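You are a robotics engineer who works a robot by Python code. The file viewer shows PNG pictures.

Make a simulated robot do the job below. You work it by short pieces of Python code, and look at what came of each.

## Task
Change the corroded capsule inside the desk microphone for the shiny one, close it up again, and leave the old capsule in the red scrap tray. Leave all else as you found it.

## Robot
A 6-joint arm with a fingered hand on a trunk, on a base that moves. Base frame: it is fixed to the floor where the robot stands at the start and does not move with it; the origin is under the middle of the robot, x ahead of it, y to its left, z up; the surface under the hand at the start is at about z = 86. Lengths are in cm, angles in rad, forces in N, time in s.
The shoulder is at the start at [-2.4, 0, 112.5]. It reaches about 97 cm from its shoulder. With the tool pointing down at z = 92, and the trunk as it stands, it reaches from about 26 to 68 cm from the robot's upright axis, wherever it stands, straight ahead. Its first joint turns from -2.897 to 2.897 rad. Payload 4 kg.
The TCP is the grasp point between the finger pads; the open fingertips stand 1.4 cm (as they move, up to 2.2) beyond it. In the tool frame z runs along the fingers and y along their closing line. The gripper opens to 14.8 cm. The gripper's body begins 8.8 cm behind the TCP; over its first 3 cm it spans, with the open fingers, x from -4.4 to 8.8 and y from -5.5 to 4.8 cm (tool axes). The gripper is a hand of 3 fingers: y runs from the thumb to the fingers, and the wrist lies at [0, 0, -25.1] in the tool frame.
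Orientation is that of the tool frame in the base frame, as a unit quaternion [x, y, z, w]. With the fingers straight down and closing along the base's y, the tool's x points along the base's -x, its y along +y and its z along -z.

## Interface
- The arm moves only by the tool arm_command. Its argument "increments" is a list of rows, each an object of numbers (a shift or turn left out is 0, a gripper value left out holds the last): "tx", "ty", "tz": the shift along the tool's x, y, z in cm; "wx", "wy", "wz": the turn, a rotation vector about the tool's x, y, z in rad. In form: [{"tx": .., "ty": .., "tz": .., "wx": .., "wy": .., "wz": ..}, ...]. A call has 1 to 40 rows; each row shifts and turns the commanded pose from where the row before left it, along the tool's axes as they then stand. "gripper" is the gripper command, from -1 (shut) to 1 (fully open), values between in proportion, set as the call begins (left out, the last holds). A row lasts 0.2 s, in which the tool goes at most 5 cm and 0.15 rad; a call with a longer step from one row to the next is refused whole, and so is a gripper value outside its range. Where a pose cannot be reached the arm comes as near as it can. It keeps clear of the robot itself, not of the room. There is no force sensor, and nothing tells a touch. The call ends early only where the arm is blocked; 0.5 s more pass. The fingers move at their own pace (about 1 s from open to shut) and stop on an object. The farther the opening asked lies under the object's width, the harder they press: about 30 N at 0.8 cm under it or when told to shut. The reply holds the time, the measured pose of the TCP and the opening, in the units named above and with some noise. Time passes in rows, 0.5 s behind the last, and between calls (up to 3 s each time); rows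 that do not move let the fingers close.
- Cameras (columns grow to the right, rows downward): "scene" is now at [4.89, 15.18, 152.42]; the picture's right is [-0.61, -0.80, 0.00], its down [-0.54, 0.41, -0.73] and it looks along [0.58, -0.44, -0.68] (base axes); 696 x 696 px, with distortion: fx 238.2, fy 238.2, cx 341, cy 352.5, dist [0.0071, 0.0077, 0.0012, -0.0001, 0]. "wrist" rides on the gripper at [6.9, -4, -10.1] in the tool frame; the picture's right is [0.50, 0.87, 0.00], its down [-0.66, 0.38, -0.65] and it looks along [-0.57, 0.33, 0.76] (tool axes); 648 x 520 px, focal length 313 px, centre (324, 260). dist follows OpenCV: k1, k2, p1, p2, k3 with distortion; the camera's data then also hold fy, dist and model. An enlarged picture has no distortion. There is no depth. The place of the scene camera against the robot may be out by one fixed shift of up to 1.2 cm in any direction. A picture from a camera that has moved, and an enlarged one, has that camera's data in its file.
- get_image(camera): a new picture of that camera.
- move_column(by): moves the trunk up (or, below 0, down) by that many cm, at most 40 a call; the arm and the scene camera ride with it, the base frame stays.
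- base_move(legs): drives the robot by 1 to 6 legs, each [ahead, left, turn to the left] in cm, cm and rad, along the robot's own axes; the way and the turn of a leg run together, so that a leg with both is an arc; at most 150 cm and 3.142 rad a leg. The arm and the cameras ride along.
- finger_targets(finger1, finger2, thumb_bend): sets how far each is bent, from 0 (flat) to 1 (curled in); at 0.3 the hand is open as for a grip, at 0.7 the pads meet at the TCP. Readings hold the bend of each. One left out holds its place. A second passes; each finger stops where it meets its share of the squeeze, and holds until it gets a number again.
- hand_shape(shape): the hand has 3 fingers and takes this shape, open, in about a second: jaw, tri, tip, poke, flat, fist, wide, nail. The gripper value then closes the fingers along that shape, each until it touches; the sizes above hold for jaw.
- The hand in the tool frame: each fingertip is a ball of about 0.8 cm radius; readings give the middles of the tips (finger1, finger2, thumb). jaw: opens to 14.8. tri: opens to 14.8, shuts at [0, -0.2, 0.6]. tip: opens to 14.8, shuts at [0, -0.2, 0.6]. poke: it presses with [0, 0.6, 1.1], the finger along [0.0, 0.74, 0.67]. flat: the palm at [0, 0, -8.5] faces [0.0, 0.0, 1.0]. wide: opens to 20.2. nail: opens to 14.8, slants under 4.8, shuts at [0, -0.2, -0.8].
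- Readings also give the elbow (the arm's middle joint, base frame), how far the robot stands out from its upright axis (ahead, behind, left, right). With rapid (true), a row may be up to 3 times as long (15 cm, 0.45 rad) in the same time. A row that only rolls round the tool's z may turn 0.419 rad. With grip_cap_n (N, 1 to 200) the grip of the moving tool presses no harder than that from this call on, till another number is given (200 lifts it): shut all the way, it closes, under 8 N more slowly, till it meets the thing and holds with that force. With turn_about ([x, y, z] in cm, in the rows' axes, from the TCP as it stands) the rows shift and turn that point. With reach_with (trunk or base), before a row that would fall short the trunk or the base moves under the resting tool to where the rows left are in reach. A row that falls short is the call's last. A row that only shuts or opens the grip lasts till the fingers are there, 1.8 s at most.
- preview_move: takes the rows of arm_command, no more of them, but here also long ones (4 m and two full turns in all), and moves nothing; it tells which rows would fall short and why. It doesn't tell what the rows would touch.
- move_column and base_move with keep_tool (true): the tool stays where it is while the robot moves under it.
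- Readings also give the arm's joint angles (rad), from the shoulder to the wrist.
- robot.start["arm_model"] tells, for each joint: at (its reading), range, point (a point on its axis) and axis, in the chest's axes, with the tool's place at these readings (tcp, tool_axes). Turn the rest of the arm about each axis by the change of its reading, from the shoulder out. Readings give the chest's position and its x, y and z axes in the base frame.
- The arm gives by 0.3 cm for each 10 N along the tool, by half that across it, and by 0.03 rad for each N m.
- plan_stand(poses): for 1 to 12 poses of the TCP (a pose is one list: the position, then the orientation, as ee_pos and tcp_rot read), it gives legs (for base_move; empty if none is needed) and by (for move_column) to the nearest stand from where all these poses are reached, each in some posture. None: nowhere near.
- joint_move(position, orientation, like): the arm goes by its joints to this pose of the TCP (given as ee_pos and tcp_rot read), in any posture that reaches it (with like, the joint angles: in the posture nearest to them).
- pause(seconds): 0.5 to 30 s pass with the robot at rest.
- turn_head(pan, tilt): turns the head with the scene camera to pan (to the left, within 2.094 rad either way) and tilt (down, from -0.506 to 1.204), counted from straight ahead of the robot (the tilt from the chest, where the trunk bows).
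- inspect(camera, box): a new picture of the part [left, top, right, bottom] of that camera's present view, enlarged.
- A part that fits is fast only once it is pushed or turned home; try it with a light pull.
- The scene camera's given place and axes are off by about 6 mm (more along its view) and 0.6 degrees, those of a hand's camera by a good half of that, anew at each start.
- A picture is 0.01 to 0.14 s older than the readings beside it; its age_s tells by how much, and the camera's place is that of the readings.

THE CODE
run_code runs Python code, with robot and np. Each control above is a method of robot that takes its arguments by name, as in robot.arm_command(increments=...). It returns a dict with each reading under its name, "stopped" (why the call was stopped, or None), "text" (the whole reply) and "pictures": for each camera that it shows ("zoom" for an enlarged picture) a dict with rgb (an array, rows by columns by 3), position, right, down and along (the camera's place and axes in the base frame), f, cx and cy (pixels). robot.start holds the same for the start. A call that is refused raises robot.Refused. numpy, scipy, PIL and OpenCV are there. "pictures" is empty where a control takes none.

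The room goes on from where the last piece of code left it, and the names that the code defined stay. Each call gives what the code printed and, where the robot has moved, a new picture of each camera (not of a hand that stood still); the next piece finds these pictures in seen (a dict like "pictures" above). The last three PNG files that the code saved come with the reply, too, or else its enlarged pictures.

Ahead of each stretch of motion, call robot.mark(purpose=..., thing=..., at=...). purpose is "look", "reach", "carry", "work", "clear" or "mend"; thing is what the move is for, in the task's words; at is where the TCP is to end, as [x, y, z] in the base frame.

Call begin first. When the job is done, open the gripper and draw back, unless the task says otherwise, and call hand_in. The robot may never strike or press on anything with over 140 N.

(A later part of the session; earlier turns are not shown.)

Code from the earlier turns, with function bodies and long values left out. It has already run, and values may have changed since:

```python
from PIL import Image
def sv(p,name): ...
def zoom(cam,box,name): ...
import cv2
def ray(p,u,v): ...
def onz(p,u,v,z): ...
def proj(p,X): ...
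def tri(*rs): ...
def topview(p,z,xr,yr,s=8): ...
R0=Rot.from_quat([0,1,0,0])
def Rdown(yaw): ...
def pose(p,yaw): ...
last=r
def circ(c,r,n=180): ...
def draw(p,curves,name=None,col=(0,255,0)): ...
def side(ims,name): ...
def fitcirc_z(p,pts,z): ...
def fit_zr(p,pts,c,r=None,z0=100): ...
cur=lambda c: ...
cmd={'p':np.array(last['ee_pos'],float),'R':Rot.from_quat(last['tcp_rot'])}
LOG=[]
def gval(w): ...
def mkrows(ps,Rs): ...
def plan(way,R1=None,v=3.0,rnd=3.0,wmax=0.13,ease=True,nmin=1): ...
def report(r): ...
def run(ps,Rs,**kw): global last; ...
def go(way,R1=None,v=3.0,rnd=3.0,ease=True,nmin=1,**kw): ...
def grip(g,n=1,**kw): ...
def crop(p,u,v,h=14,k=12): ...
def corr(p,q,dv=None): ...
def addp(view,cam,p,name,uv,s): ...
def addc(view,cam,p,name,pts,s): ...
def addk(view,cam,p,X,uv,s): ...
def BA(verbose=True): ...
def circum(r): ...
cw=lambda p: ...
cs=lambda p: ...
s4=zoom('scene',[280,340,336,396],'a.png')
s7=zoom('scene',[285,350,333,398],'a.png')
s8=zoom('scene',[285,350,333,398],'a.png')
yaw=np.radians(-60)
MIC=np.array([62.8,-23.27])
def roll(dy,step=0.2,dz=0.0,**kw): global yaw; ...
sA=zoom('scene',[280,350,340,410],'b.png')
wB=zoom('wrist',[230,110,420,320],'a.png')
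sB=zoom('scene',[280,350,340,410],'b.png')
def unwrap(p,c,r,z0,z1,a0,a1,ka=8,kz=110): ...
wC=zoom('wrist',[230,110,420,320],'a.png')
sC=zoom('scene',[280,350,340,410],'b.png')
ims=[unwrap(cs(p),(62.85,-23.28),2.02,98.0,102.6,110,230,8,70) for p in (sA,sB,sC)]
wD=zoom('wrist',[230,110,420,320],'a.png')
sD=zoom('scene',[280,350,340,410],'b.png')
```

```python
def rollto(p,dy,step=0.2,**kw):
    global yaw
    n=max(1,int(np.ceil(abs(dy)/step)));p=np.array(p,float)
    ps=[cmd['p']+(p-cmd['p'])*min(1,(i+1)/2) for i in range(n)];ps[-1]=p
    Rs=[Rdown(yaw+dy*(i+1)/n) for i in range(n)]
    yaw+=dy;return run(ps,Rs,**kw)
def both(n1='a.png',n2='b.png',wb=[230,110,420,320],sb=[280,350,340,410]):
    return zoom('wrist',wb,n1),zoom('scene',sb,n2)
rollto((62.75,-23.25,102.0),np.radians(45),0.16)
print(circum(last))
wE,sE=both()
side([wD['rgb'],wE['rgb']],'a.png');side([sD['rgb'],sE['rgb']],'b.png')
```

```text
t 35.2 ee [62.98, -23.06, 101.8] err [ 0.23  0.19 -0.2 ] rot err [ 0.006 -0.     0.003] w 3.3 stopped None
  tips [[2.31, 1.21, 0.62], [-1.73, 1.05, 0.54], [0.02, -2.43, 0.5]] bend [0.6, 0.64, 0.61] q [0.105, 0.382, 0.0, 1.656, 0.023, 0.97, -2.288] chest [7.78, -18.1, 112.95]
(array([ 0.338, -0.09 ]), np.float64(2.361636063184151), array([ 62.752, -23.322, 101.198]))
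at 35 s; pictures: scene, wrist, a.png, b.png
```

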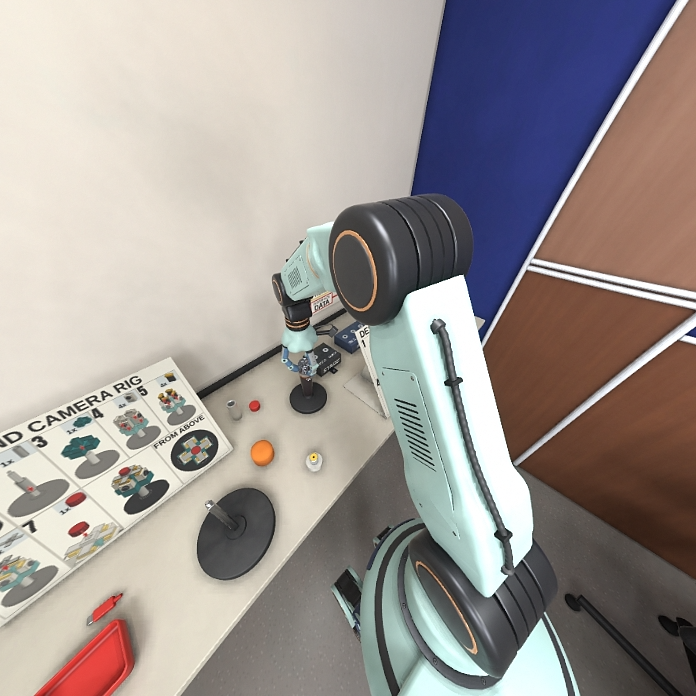

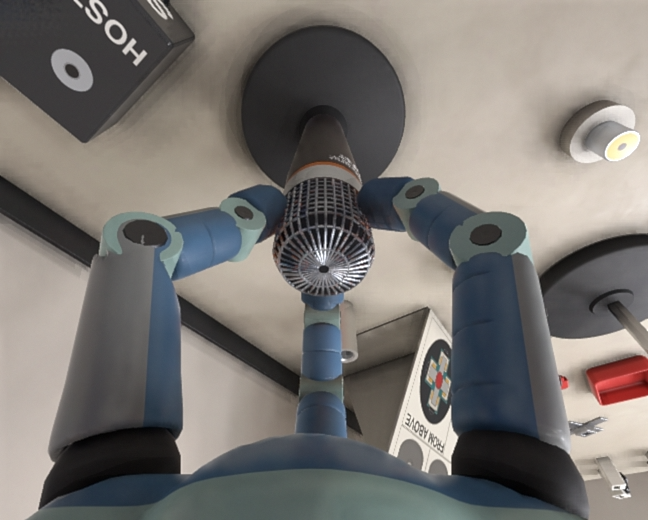

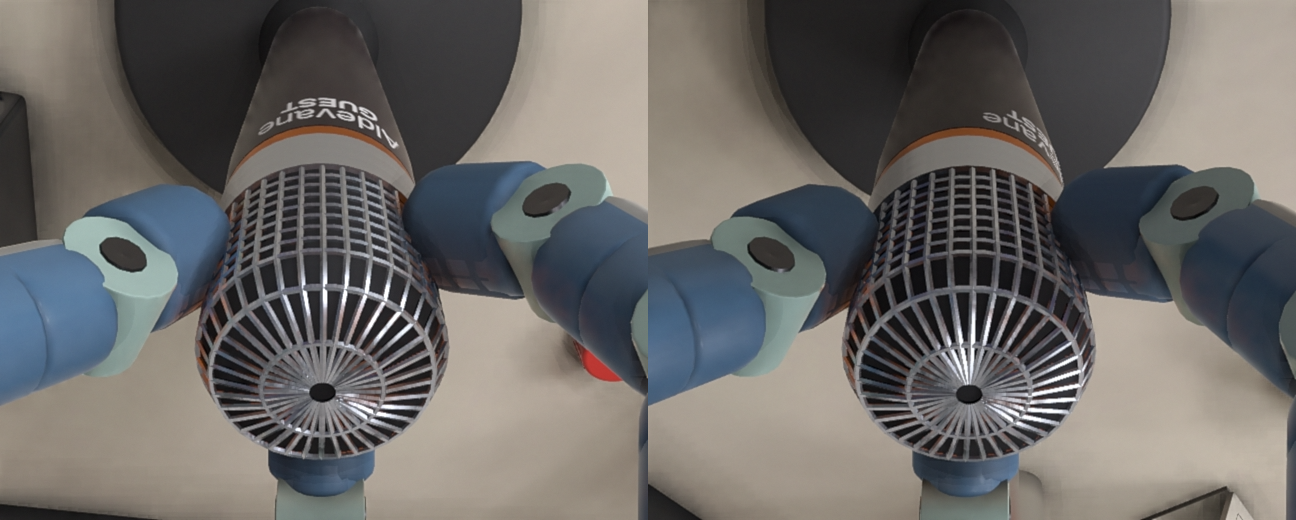

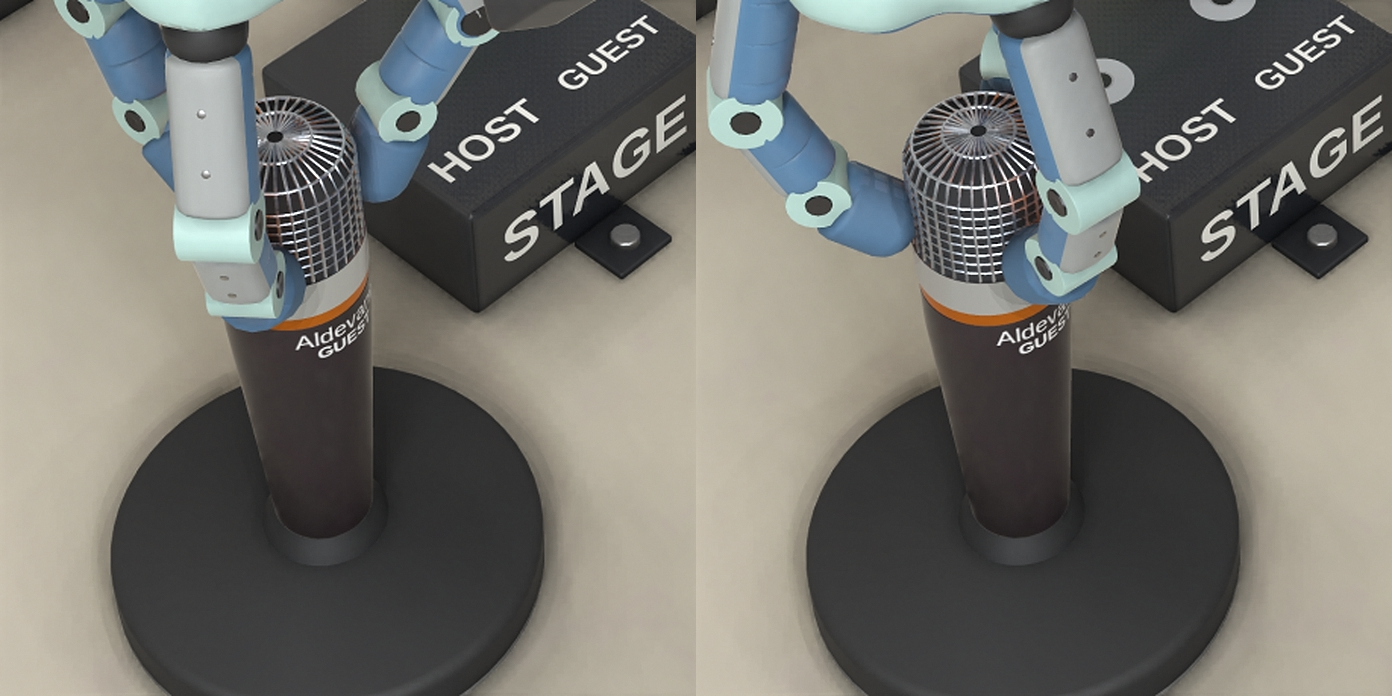

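```python
sF=zoom('scene',[290,358,322,390],'a.png')
wF=zoom('wrist',[270,140,378,226],'b.png')
def prof(p,c,a0,a1,cam):
    im=unwrap(cam(p),c,2.0,97.6,101.6,a0,a1,4,200).astype(float).mean(1)
    z=101.6-np.arange(len(im))/200
    return z,im
def edges(z,im):
    o=im[:,0]-im[:,2];g=im[:,2]
    k=np.argmax(o);h=o[k]/2
    i=k
    while o[i]>h:i-=1
    j=k
    while o[j]>h:j+=1
    m=i-60;lv=g[m]
    while g[m]>0.75*lv:m-=1
    return z[j],z[i],z[m],z[m]-z[j],z[i]-z[j]
for n,p,a in (('s7',s7,152),('s8',s8,152),('sA',sA,152),('sB',sB,165),('sC',sC,175),('sE',sE,135),('sF',sF,135)):
    print(n,np.array(edges(*prof(p,(62.85,-23.28),a-10,a+10,cs))))
```

```text
s7 [ 98.68   99.05  100.255   1.575   0.37 ]
s8 [ 98.68   99.055 100.255   1.575   0.375]
sA [ 98.685  99.06  100.26    1.575   0.375]
sB [ 98.72  99.1  100.3    1.58   0.38]
sC [ 98.7    99.09  100.285   1.585   0.39 ]
sE [ 98.695  99.1   100.315   1.62    0.405]
sF [ 98.69  99.1  100.31   1.62   0.41]
at 35 s; pictures: a.png, b.png
```

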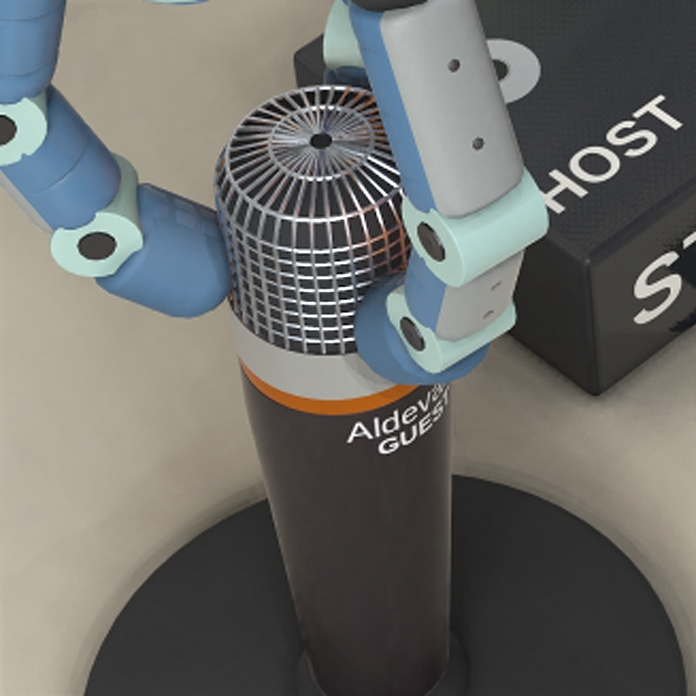

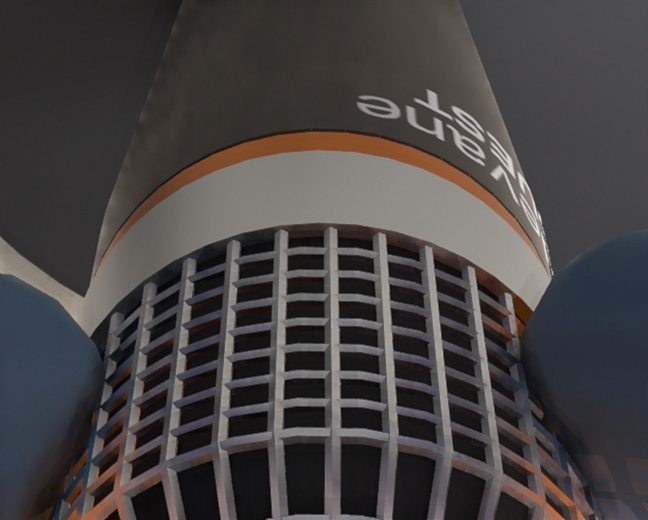

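```python
def turn_axis(dy,off,z,step=0.2,axis=None,**kw):
    global yaw
    axis=MIC if axis is None else axis
    n=max(1,int(np.ceil(abs(dy)/step)))
    ys=[yaw+dy*(i+1)/n for i in range(n)]
    ps=[np.array([*axis,cmd['p'][2]+(z-cmd['p'][2])*(i+1)/n])-Rdown(y).apply([*off,0]) for i,y in enumerate(ys)]
    yaw+=dy;return run(ps,[Rdown(y) for y in ys],**kw)
turn_axis(0.66,(0.3,-0.08),102.05,0.22)
print(circum(last),np.degrees(yaw))
sG=zoom('scene',[290,358,322,390],'a.png')
wG=zoom('wrist',[270,140,378,226],'b.png')
print(np.array(edges(*prof(sG,(62.85,-23.28),142,162,cs))))
```

```text
Traceback (most recent call last):
  File "code36", line 8, in <module>
    turn_axis(0.66,(0.3,-0.08),102.05,0.22)
    ~~~~~~~~~^^^^^^^^^^^^^^^^^^^^^^^^^^^^^^
  File "code36", line 7, in turn_axis
    yaw+=dy;return run(ps,[Rdown(y) for y in ys],**kw)
                   ~~~^^^^^^^^^^^^^^^^^^^^^^^^^^^^^^^^
  File "code13", line 41, in run
    r=robot.arm_command(increments=rows,**kw)
Refused: row 1 steps farther than a row can; nothing moved
at 35 s; pictures: scene, wrist
```

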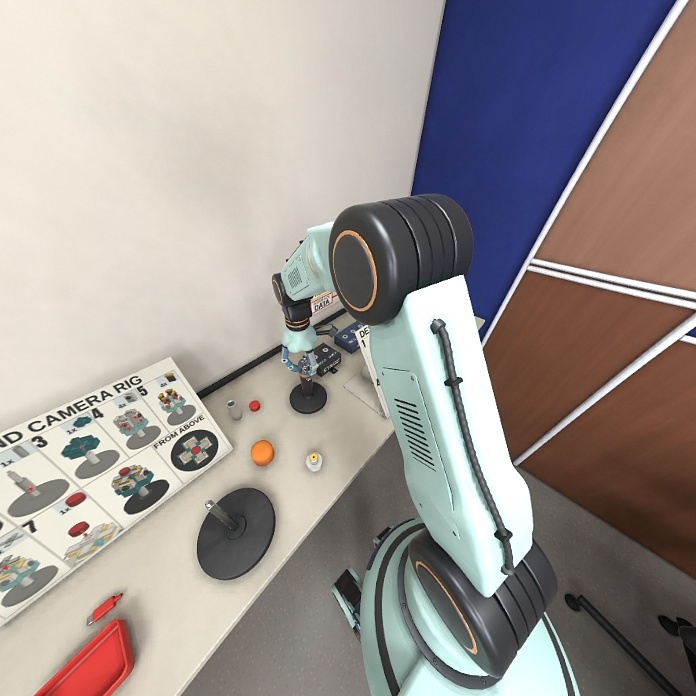

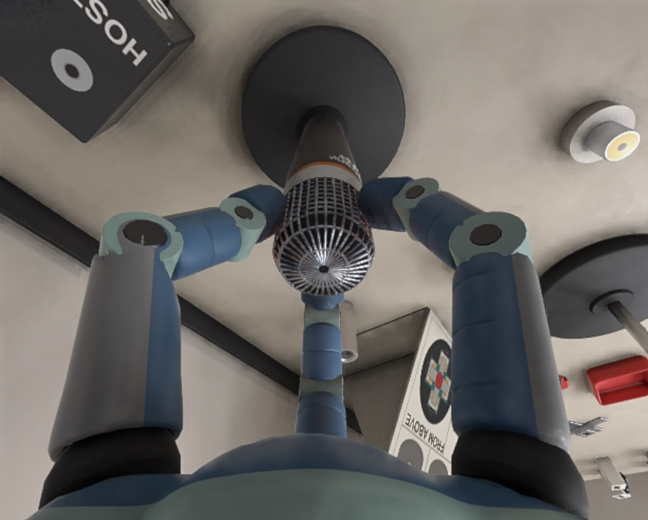

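```python
def cyaw(): return (cmd['R']*R0.inv()).as_rotvec()[2]
yaw-=0.66;print(yaw,cyaw())
def turn_axis(dy,off,z,step=0.145,axis=None,**kw):
    global yaw
    axis=MIC if axis is None else axis
    n=max(1,int(np.ceil(abs(dy)/step)))
    ys=[yaw+dy*(i+1)/n for i in range(n)]
    ps=[np.array([*axis,cmd['p'][2]+(z-cmd['p'][2])*(i+1)/n])-Rdown(y).apply([*off,0]) for i,y in enumerate(ys)]
    r=run(ps,[Rdown(y) for y in ys],**kw);yaw+=dy;return r
turn_axis(0.66,(0.3,-0.08),102.05)
print(circum(last),np.degrees(yaw))
sG=zoom('scene',[290,358,322,390],'a.png')
wG=zoom('wrist',[270,140,378,226],'b.png')
print(np.array(edges(*prof(sG,(62.85,-23.28),142,162,cs))))
```

```text
0.6000000000000002 0.6000000000000001
t 36.7 ee [62.91, -22.86, 101.77] err [ 0.094  0.1   -0.28 ] rot err [0.002 0.001 0.001] w 3.26 stopped None
  tips [[2.34, 1.28, 0.53], [-1.83, 1.13, 0.53], [-0.03, -2.31, 0.43]] bend [0.6, 0.63, 0.61] q [0.096, 0.384, 0.0, 1.655, 0.014, 0.972, -2.93] chest [7.75, -18.11, 112.95]
(array([0.296, 0.052]), np.float64(2.384223763119909), array([ 62.77 , -23.126, 101.17 ])) 72.19268218648374
[ 98.64   99.055 100.275   1.635   0.415]
at 37 s; pictures: scene, wrist, a.png, b.png
```

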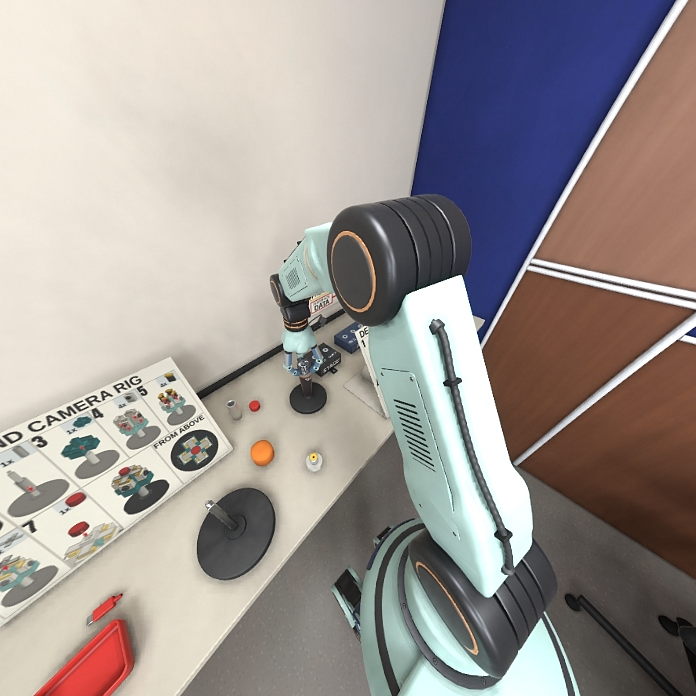

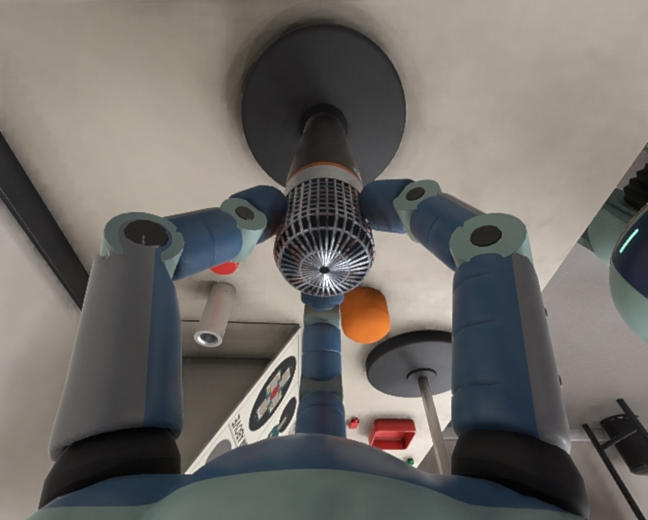

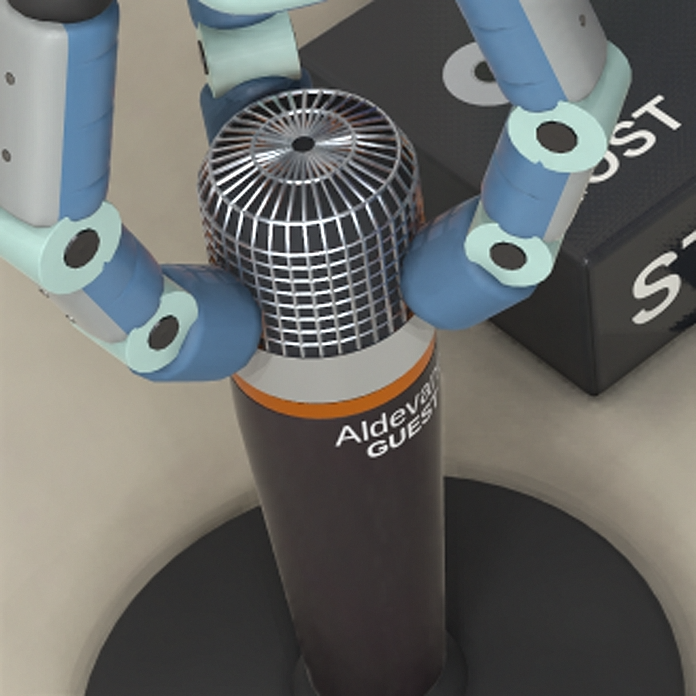

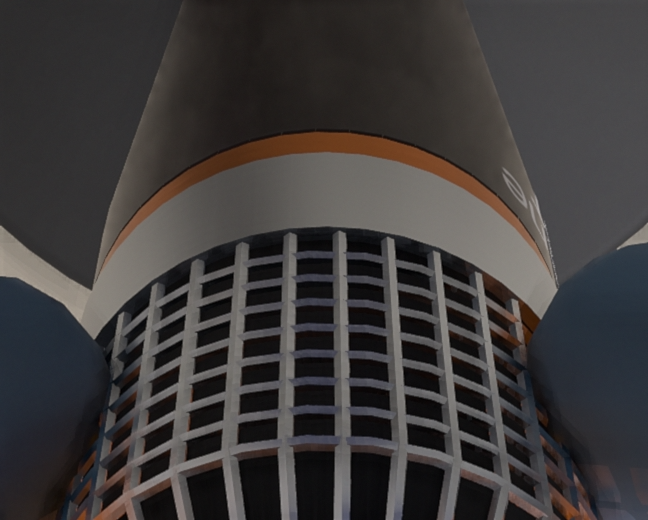

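```python
def pure_roll(dy,step=0.38,ease=True,pre=[],**kw):
    global yaw
    n=int(np.ceil(abs(dy)/step))
    w=np.r_[.5,np.ones(n-1),.5] if ease else np.ones(n)
    s=np.cumsum(w)/w.sum()
    pre=[np.array(p,float) for p in pre];p=pre[-1] if pre else cmd['p']
    rows=mkrows(pre,[cmd['R']]*len(pre))+[dict(wz=float(-d)) for d in np.diff(np.r_[0,s])*dy]
    global last
    r=robot.arm_command(increments=rows,**kw)
    yaw+=dy;cmd['p']=p.copy();cmd['R']=Rdown(yaw);last=r;LOG.append((cmd['p'].copy(),cmd['R'],r));report(r);return r
TURNED=np.radians(132)
robot.mark(purpose='reach',thing='grille of the desk microphone',at=[62.8,-23.25,101.8])
pure_roll(-5.75,pre=[(cmd['p'][0],cmd['p'][1],101.8),(62.8,-23.25,101.78)],gripper=gval(6.0))
wH,sH=both()
print(onz(cw(wH),*[319,425],103.66))
```

```text
t 40.9 ee [62.78, -22.92, 101.93] err [-0.02  0.33  0.15] rot err [ 0.002 -0.001 -0.004] w 5.9 stopped None
  tips [[3.3, 1.87, 0.65], [-3.41, 1.95, 0.58], [-0.04, -3.61, 0.6]] bend [0.54, 0.53, 0.54] q [0.105, 0.382, 0.0, 1.658, 0.019, 0.969, 2.81] chest [7.69, -18.11, 113.01]
[ 62.568 -23.054 103.66 ]
at 41 s; pictures: scene, wrist, a.png, b.png
```

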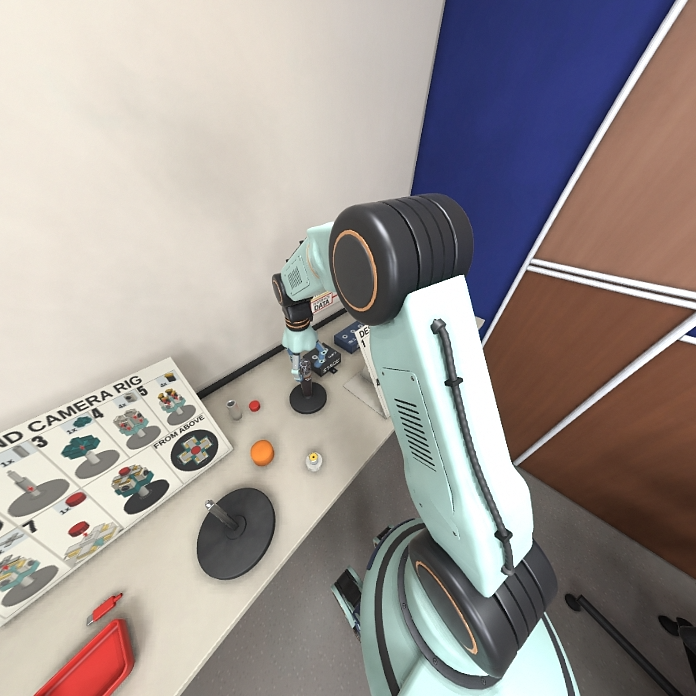

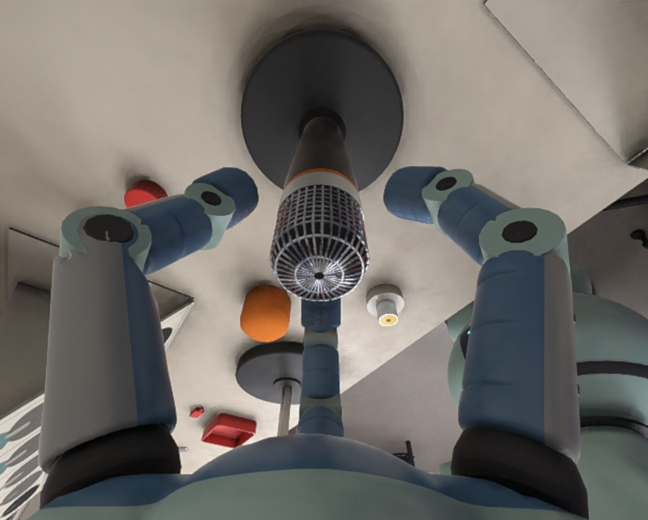

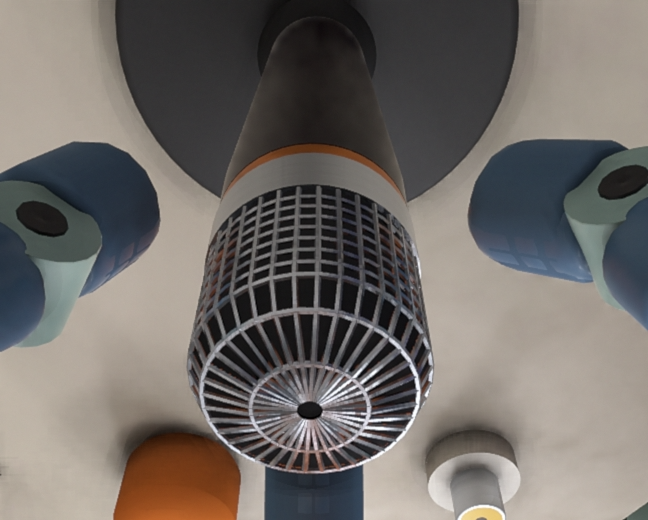

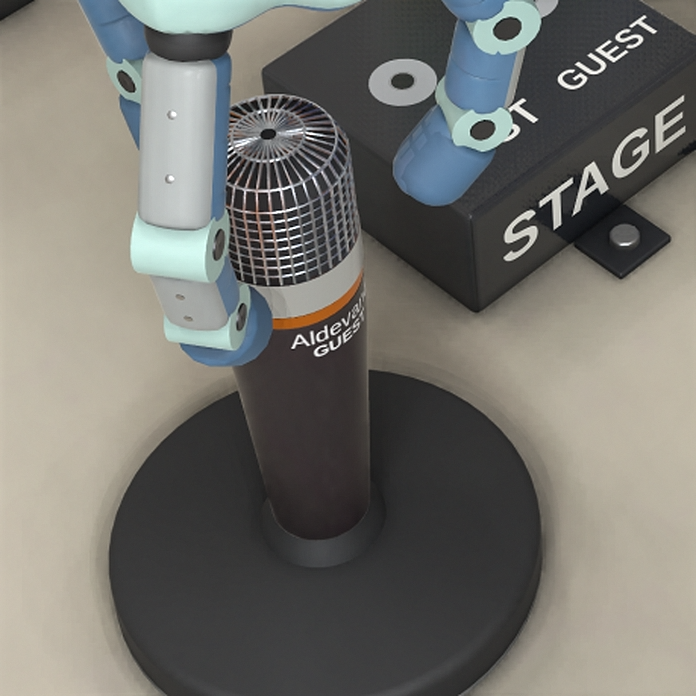

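```python
cmd['p']=np.array([62.8,-22.98,101.88])
grip(-1,grip_cap_n=15)
print(circum(last))
robot.mark(purpose='work',thing='grille of the desk microphone',at=[62.8,-23.0,102.3])
pure_roll(2.1,step=0.3,pre=[cmd['p']+np.array([0,0,0.25])]);TURNED+=2.1
print(circum(last),np.degrees(yaw),np.degrees(TURNED))
sI=zoom('scene',[290,358,322,390],'a.png')
wI=zoom('wrist',[230,110,420,320],'b.png')
for a in (135,152,175): print(np.array(edges(*prof(sI,(62.85,-23.1),a-8,a+8,cs))))
```

```text
t 42.5 ee [62.9, -23.2, 101.68] err [ 0.1  -0.22 -0.2 ] rot err [ 0.    -0.003  0.   ] w 3.16 stopped None
  tips [[2.1, 1.07, 0.61], [-2.25, 1.31, 0.64], [0.01, -2.22, 0.6]] bend [0.62, 0.61, 0.62] q [0.105, 0.382, 0.0, 1.658, 0.019, 0.969, 2.806] chest [7.72, -18.11, 113.01]
(array([-0.131,  0.178]), np.float64(2.402431280144322), array([ 62.699, -23.112, 101.079]))
t 44.9 ee [62.72, -22.99, 101.83] err [-0.08 -0.01 -0.3 ] rot err [0.    0.    0.002] w 3.08 stopped None
  tips [[2.06, 1.16, 0.63], [-2.18, 1.18, 0.55], [0.01, -2.22, 0.6]] bend [0.62, 0.61, 0.62] q [0.103, 0.38, 0.0, 1.656, 0.017, 0.972, 0.709] chest [7.7, -18.06, 113.01]
(array([-0.065,  0.137]), np.float64(2.358271135213714), array([ 62.766, -23.134, 101.23 ])) -136.93691303626676 252.3211369774729
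[98.675 99.11  97.605 -1.07   0.435]
[ 98.69   99.115 100.355   1.665   0.425]
[ 98.715  99.14  100.39    1.675   0.425]
at 45 s; pictures: scene, wrist, a.png, b.png
```

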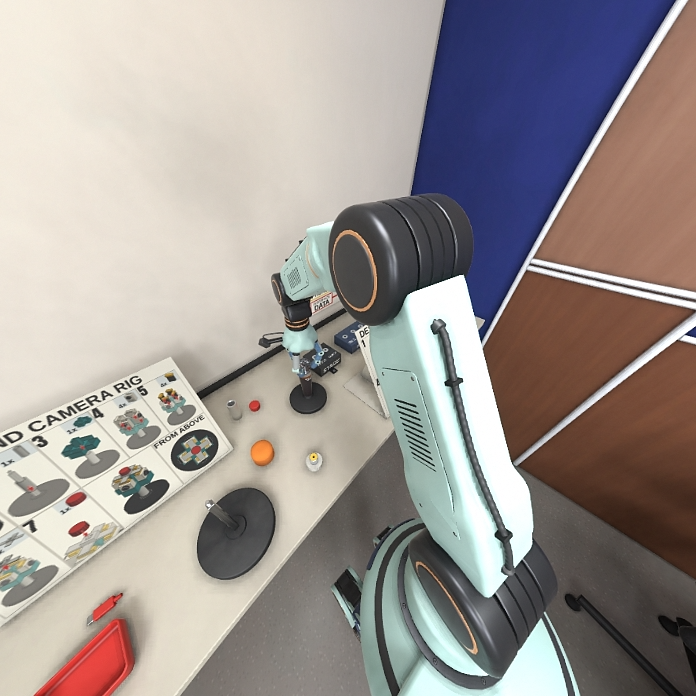

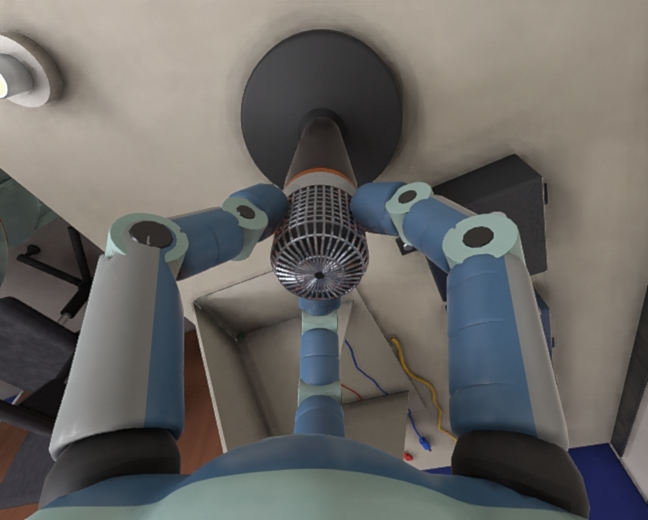

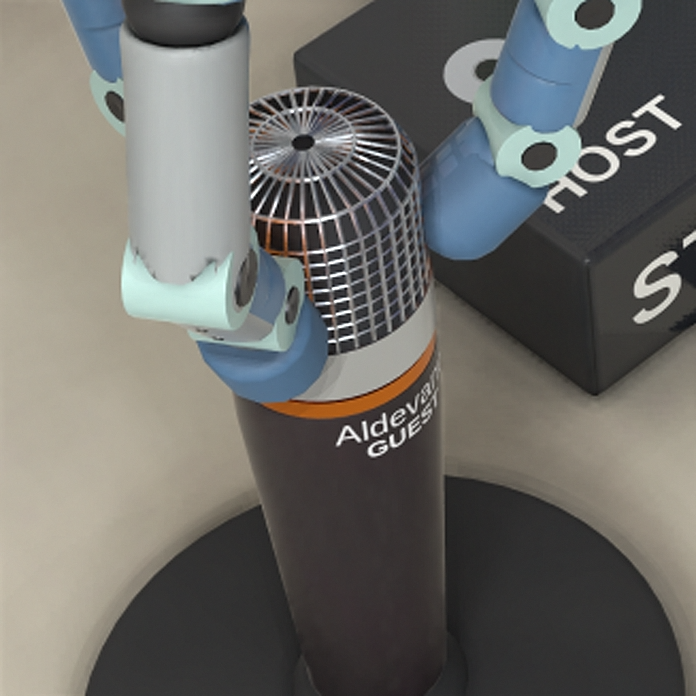

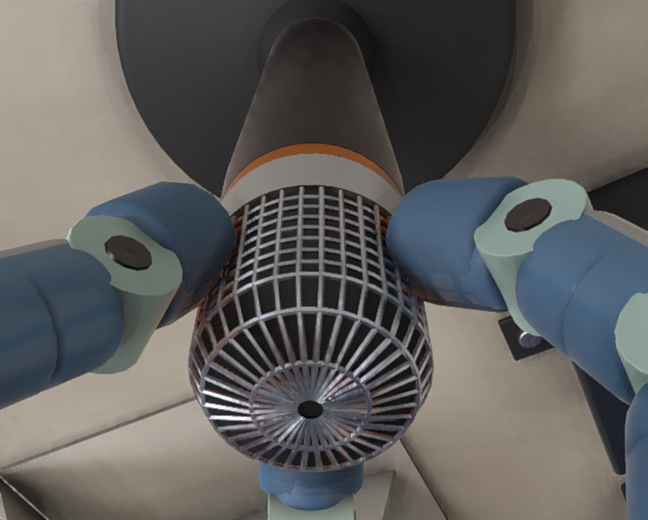

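```python
pure_roll(3.5,step=0.33,pre=[cmd['p']+np.array([0,0,0.08])]);TURNED+=3.5
print(circum(last),np.degrees(yaw),np.degrees(TURNED))
sJ=zoom('scene',[290,358,322,390],'a.png')
wJ=zoom('wrist',[230,110,420,320],'b.png')
for a in (152,): print(np.array(edges(*prof(sJ,(62.85,-23.1),a-8,a+8,cs))))
```

```text
t 47.9 ee [63.04, -23.24, 102.08] err [ 0.24 -0.26 -0.13] rot err [-0.002  0.003  0.003] w 3.21 stopped None
  tips [[2.08, 1.13, 0.55], [-2.05, 1.3, 0.49], [0.0, -2.21, 0.64]] bend [0.61, 0.61, 0.62] q [0.103, 0.382, 0.0, 1.649, 0.014, 0.979, -2.791] chest [7.71, -18.13, 113.01]
(array([-0.03 ,  0.126]), np.float64(2.336423026764613), array([ 62.938, -23.159, 101.48 ])) 63.59831525952137 452.856365273261
[ 98.695  99.14  100.45    1.755   0.445]
at 48 s; pictures: scene, wrist, a.png, b.png
```

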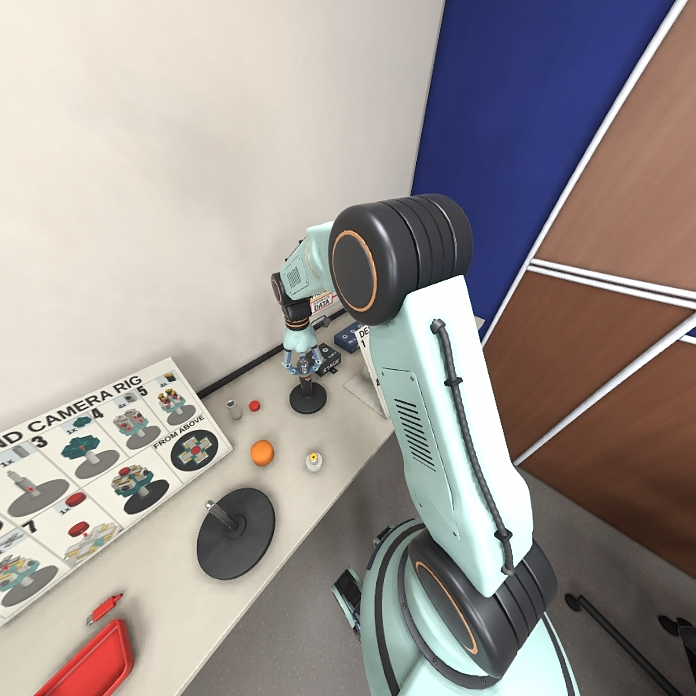

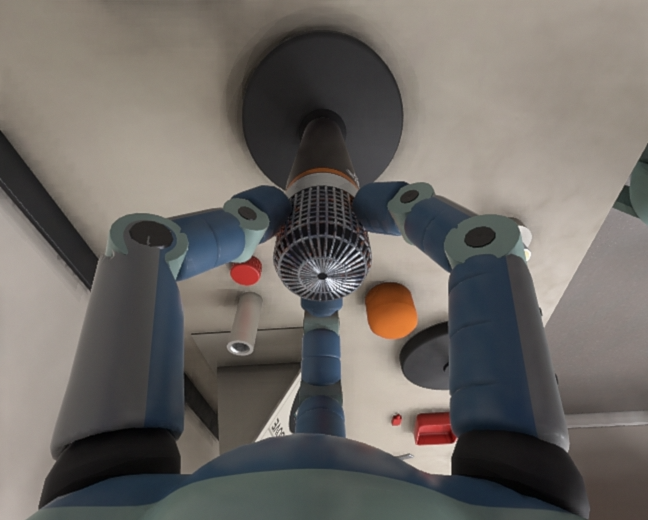

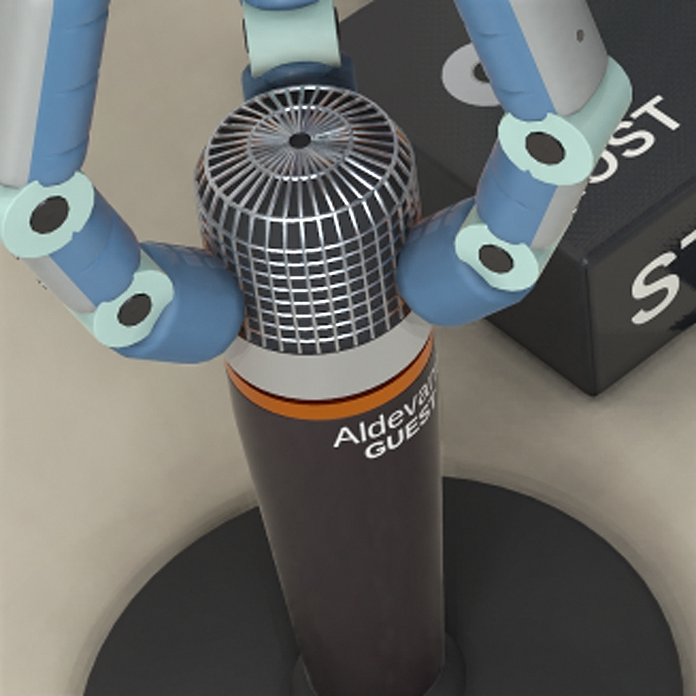

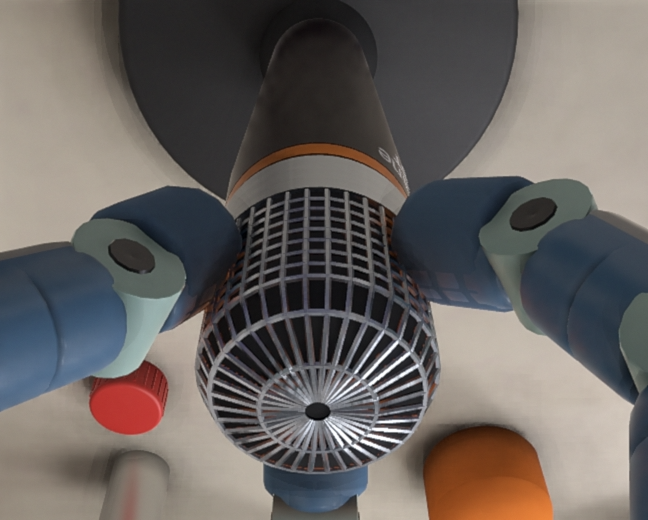

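```python
GR_TOP=(cmd['p'].copy(),last,seen['wrist'],wJ,sJ)
go([cmd['p']+np.array([0,0,0.4])],v=0.2,ease=False)
sK=zoom('scene',[290,358,322,390],'a.png')
wK=zoom('wrist',[230,110,420,320],'b.png')
for a in (152,): print(np.array(edges(*prof(sK,(62.85,-23.1),a-8,a+8,cs))))
```

```text
t 48.5 ee [62.81, -23.15, 102.03] err [ 0.01 -0.17 -0.58] rot err [-0.003  0.001 -0.   ] w 3.19 stopped None
  tips [[2.08, 1.13, 0.55], [-2.05, 1.3, 0.49], [-0.05, -2.25, 0.57]] bend [0.62, 0.61, 0.62] q [0.105, 0.379, 0.0, 1.653, 0.014, 0.979, -2.787] chest [7.88, -18.12, 113.01]
[ 98.7    99.15  100.455   1.755   0.45 ]
at 49 s; pictures: scene, wrist, a.png, b.png
```

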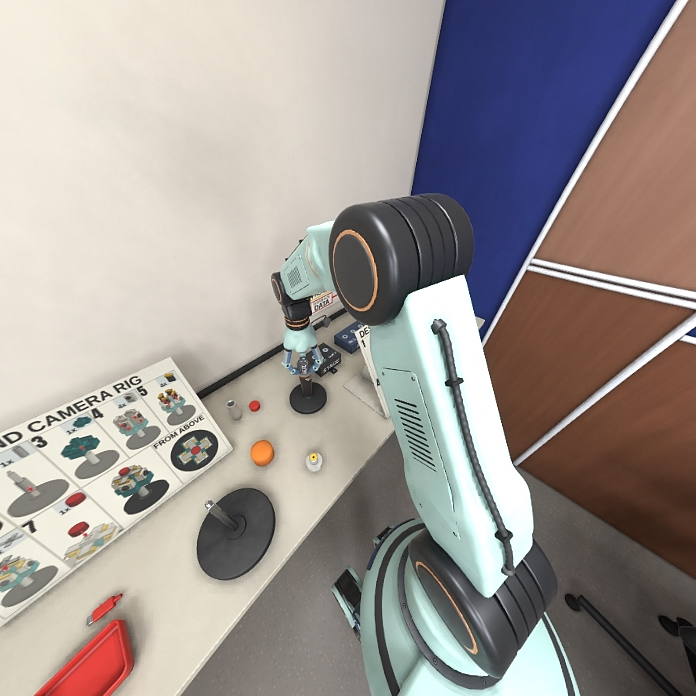

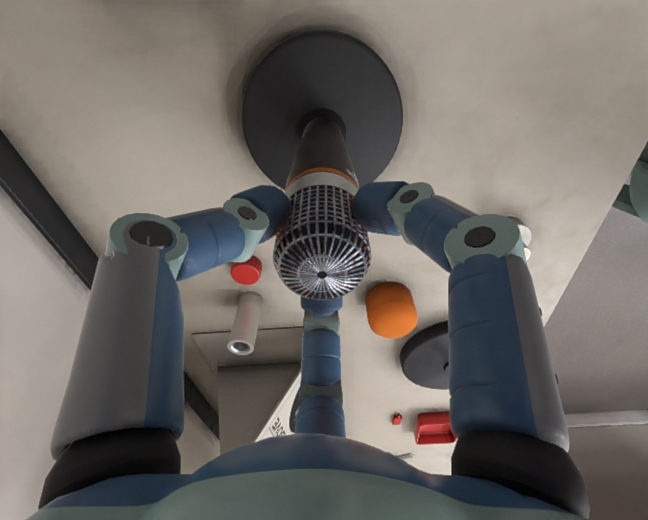

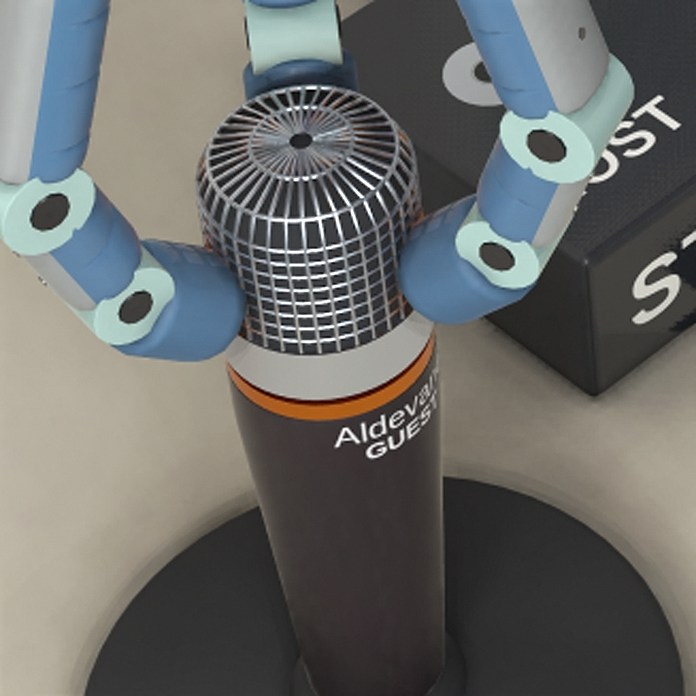

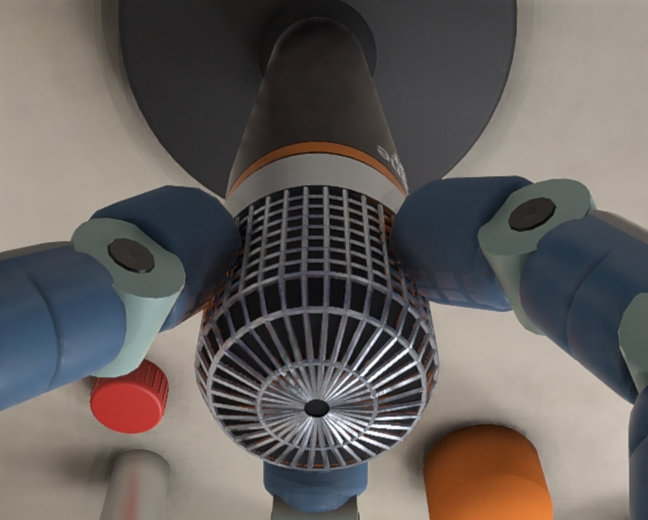

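```python
robot.mark(purpose='reach',thing='grille of the desk microphone',at=[62.8,-23.1,102.0])
p0=cmd['p'].copy()
pure_roll(-5.6,pre=[p0+np.array([0,0,-0.58]),p0+np.array([0,-0.06,-0.58])],gripper=gval(5.8))
grip(-1,grip_cap_n=15)
print(circum(last))
robot.mark(purpose='work',thing='grille of the desk microphone',at=[62.8,-23.1,102.5])
pure_roll(2.1,step=0.33,pre=[cmd['p']+np.array([0,0,0.35])]);TURNED+=2.1
print(circum(last),np.degrees(yaw),np.degrees(TURNED))
sL=zoom('scene',[290,358,322,390],'a.png')
wL=zoom('wrist',[230,110,420,320],'b.png')
for a in (160,175): print(np.array(edges(*prof(sL,(62.85,-23.1),a-8,a+8,cs))))
```

```text
t 53.0 ee [63.01, -23.25, 101.91] err [ 0.21 -0.21 -0.12] rot err [0.001 0.002 0.001] w 5.79 stopped None
  tips [[3.22, 1.72, 0.65], [-3.3, 1.84, 0.6], [-0.02, -3.67, 0.59]] bend [0.54, 0.54, 0.54] q [0.106, 0.387, 0.0, 1.648, 0.019, 0.977, 2.805] chest [7.69, -17.98, 113.06]
t 54.6 ee [63.01, -23.18, 101.77] err [ 0.21 -0.14 -0.26] rot err [0.001 0.002 0.001] w 3.24 stopped None
  tips [[1.99, 1.06, 0.5], [-2.33, 1.3, 0.56], [0.0, -2.27, 0.6]] bend [0.62, 0.6, 0.62] q [0.106, 0.387, 0.0, 1.648, 0.019, 0.976, 2.805] chest [7.68, -17.98, 113.06]
(array([-0.229,  0.126]), np.float64(2.40706211824234), array([ 62.835, -22.984, 101.171]))
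t 56.8 ee [62.95, -23.03, 101.99] err [ 0.15  0.01 -0.39] rot err [0.002 0.001 0.002] w 3.17 stopped None
  tips [[2.05, 1.14, 0.56], [-2.15, 1.18, 0.66], [0.0, -2.27, 0.6]] bend [0.62, 0.61, 0.61] q [0.105, 0.38, 0.0, 1.655, 0.021, 0.976, 0.705] chest [7.7, -17.94, 113.06]
(array([-0.06 ,  0.087]), np.float64(2.3581710250075636), array([ 62.965, -23.134, 101.39 ])) -136.93691303626676 573.1775022507338
[ 98.8    99.255 100.61    1.81    0.455]
[ 98.78   99.235 100.595   1.815   0.455]
at 57 s; pictures: scene, wrist, a.png, b.png
```

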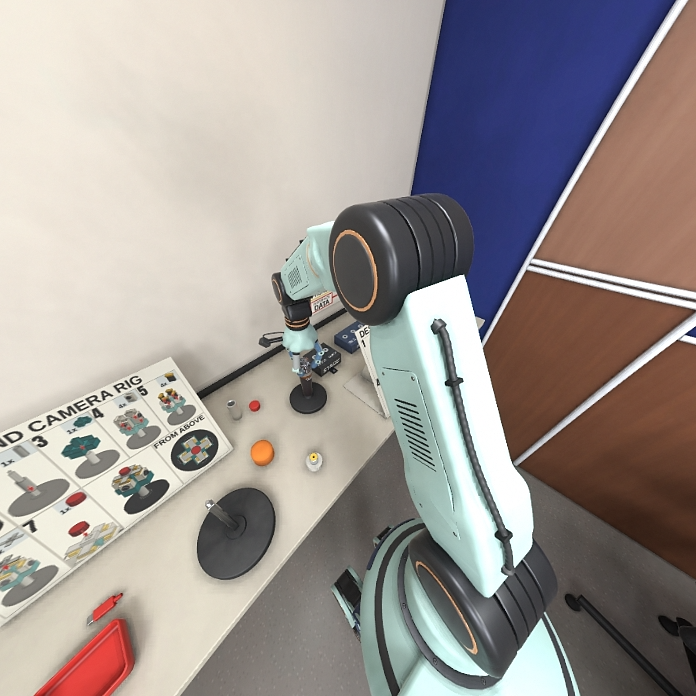

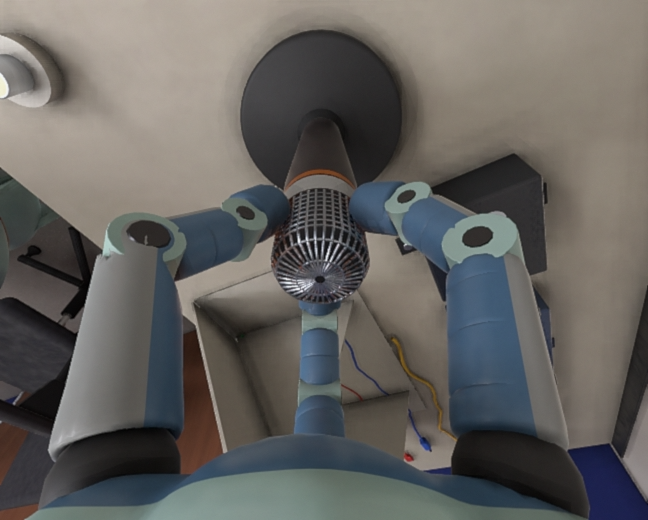

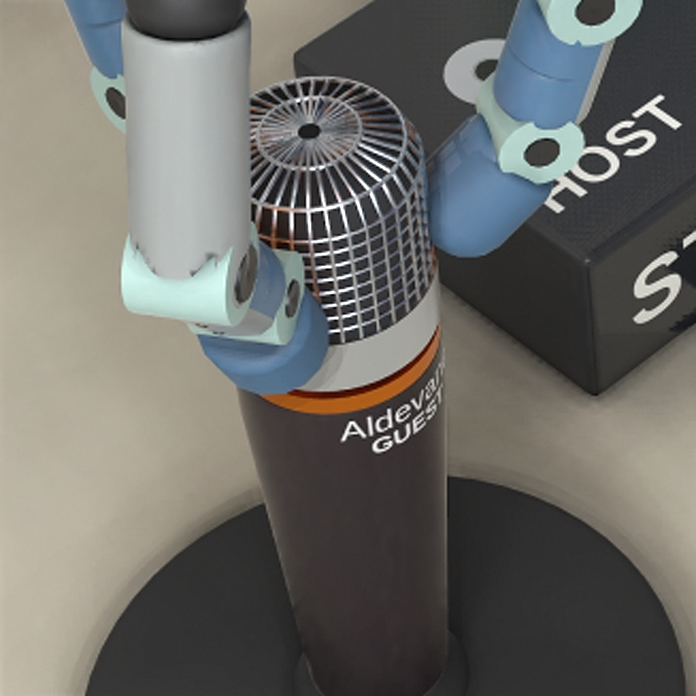

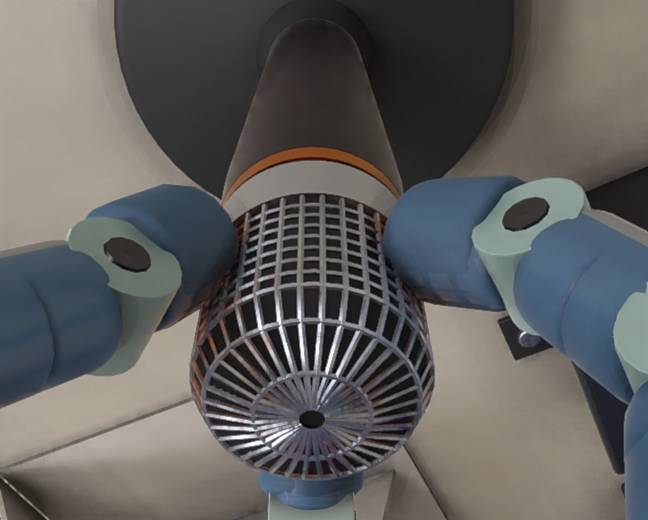

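```python
pure_roll(3.5,step=0.33,pre=[cmd['p']+np.array([0,0,0.08])]);TURNED+=3.5
print(circum(last),np.degrees(yaw),np.degrees(TURNED))
sM=zoom('scene',[290,358,322,390],'a.png')
wM=zoom('wrist',[230,110,420,320],'b.png')
for a in (152,): print(np.array(edges(*prof(sM,(62.85,-23.1),a-8,a+8,cs))))
```

```text
t 59.7 ee [62.84, -23.31, 102.14] err [ 0.04 -0.27 -0.32] rot err [0.    0.    0.007] w 3.19 stopped None
  tips [[2.05, 1.14, 0.56], [-2.15, 1.18, 0.66], [0.0, -2.27, 0.6]] bend [0.62, 0.61, 0.61] q [0.106, 0.38, 0.0, 1.648, 0.017, 0.983, -2.8] chest [7.68, -18.15, 112.94]
(array([-0.06 ,  0.087]), np.float64(2.3581710250075636), array([ 62.788, -23.218, 101.54 ])) 63.59831525952137 773.712730546522
[ 98.99   99.445 100.84    1.85    0.455]
at 60 s; pictures: scene, wrist, a.png, b.png
```

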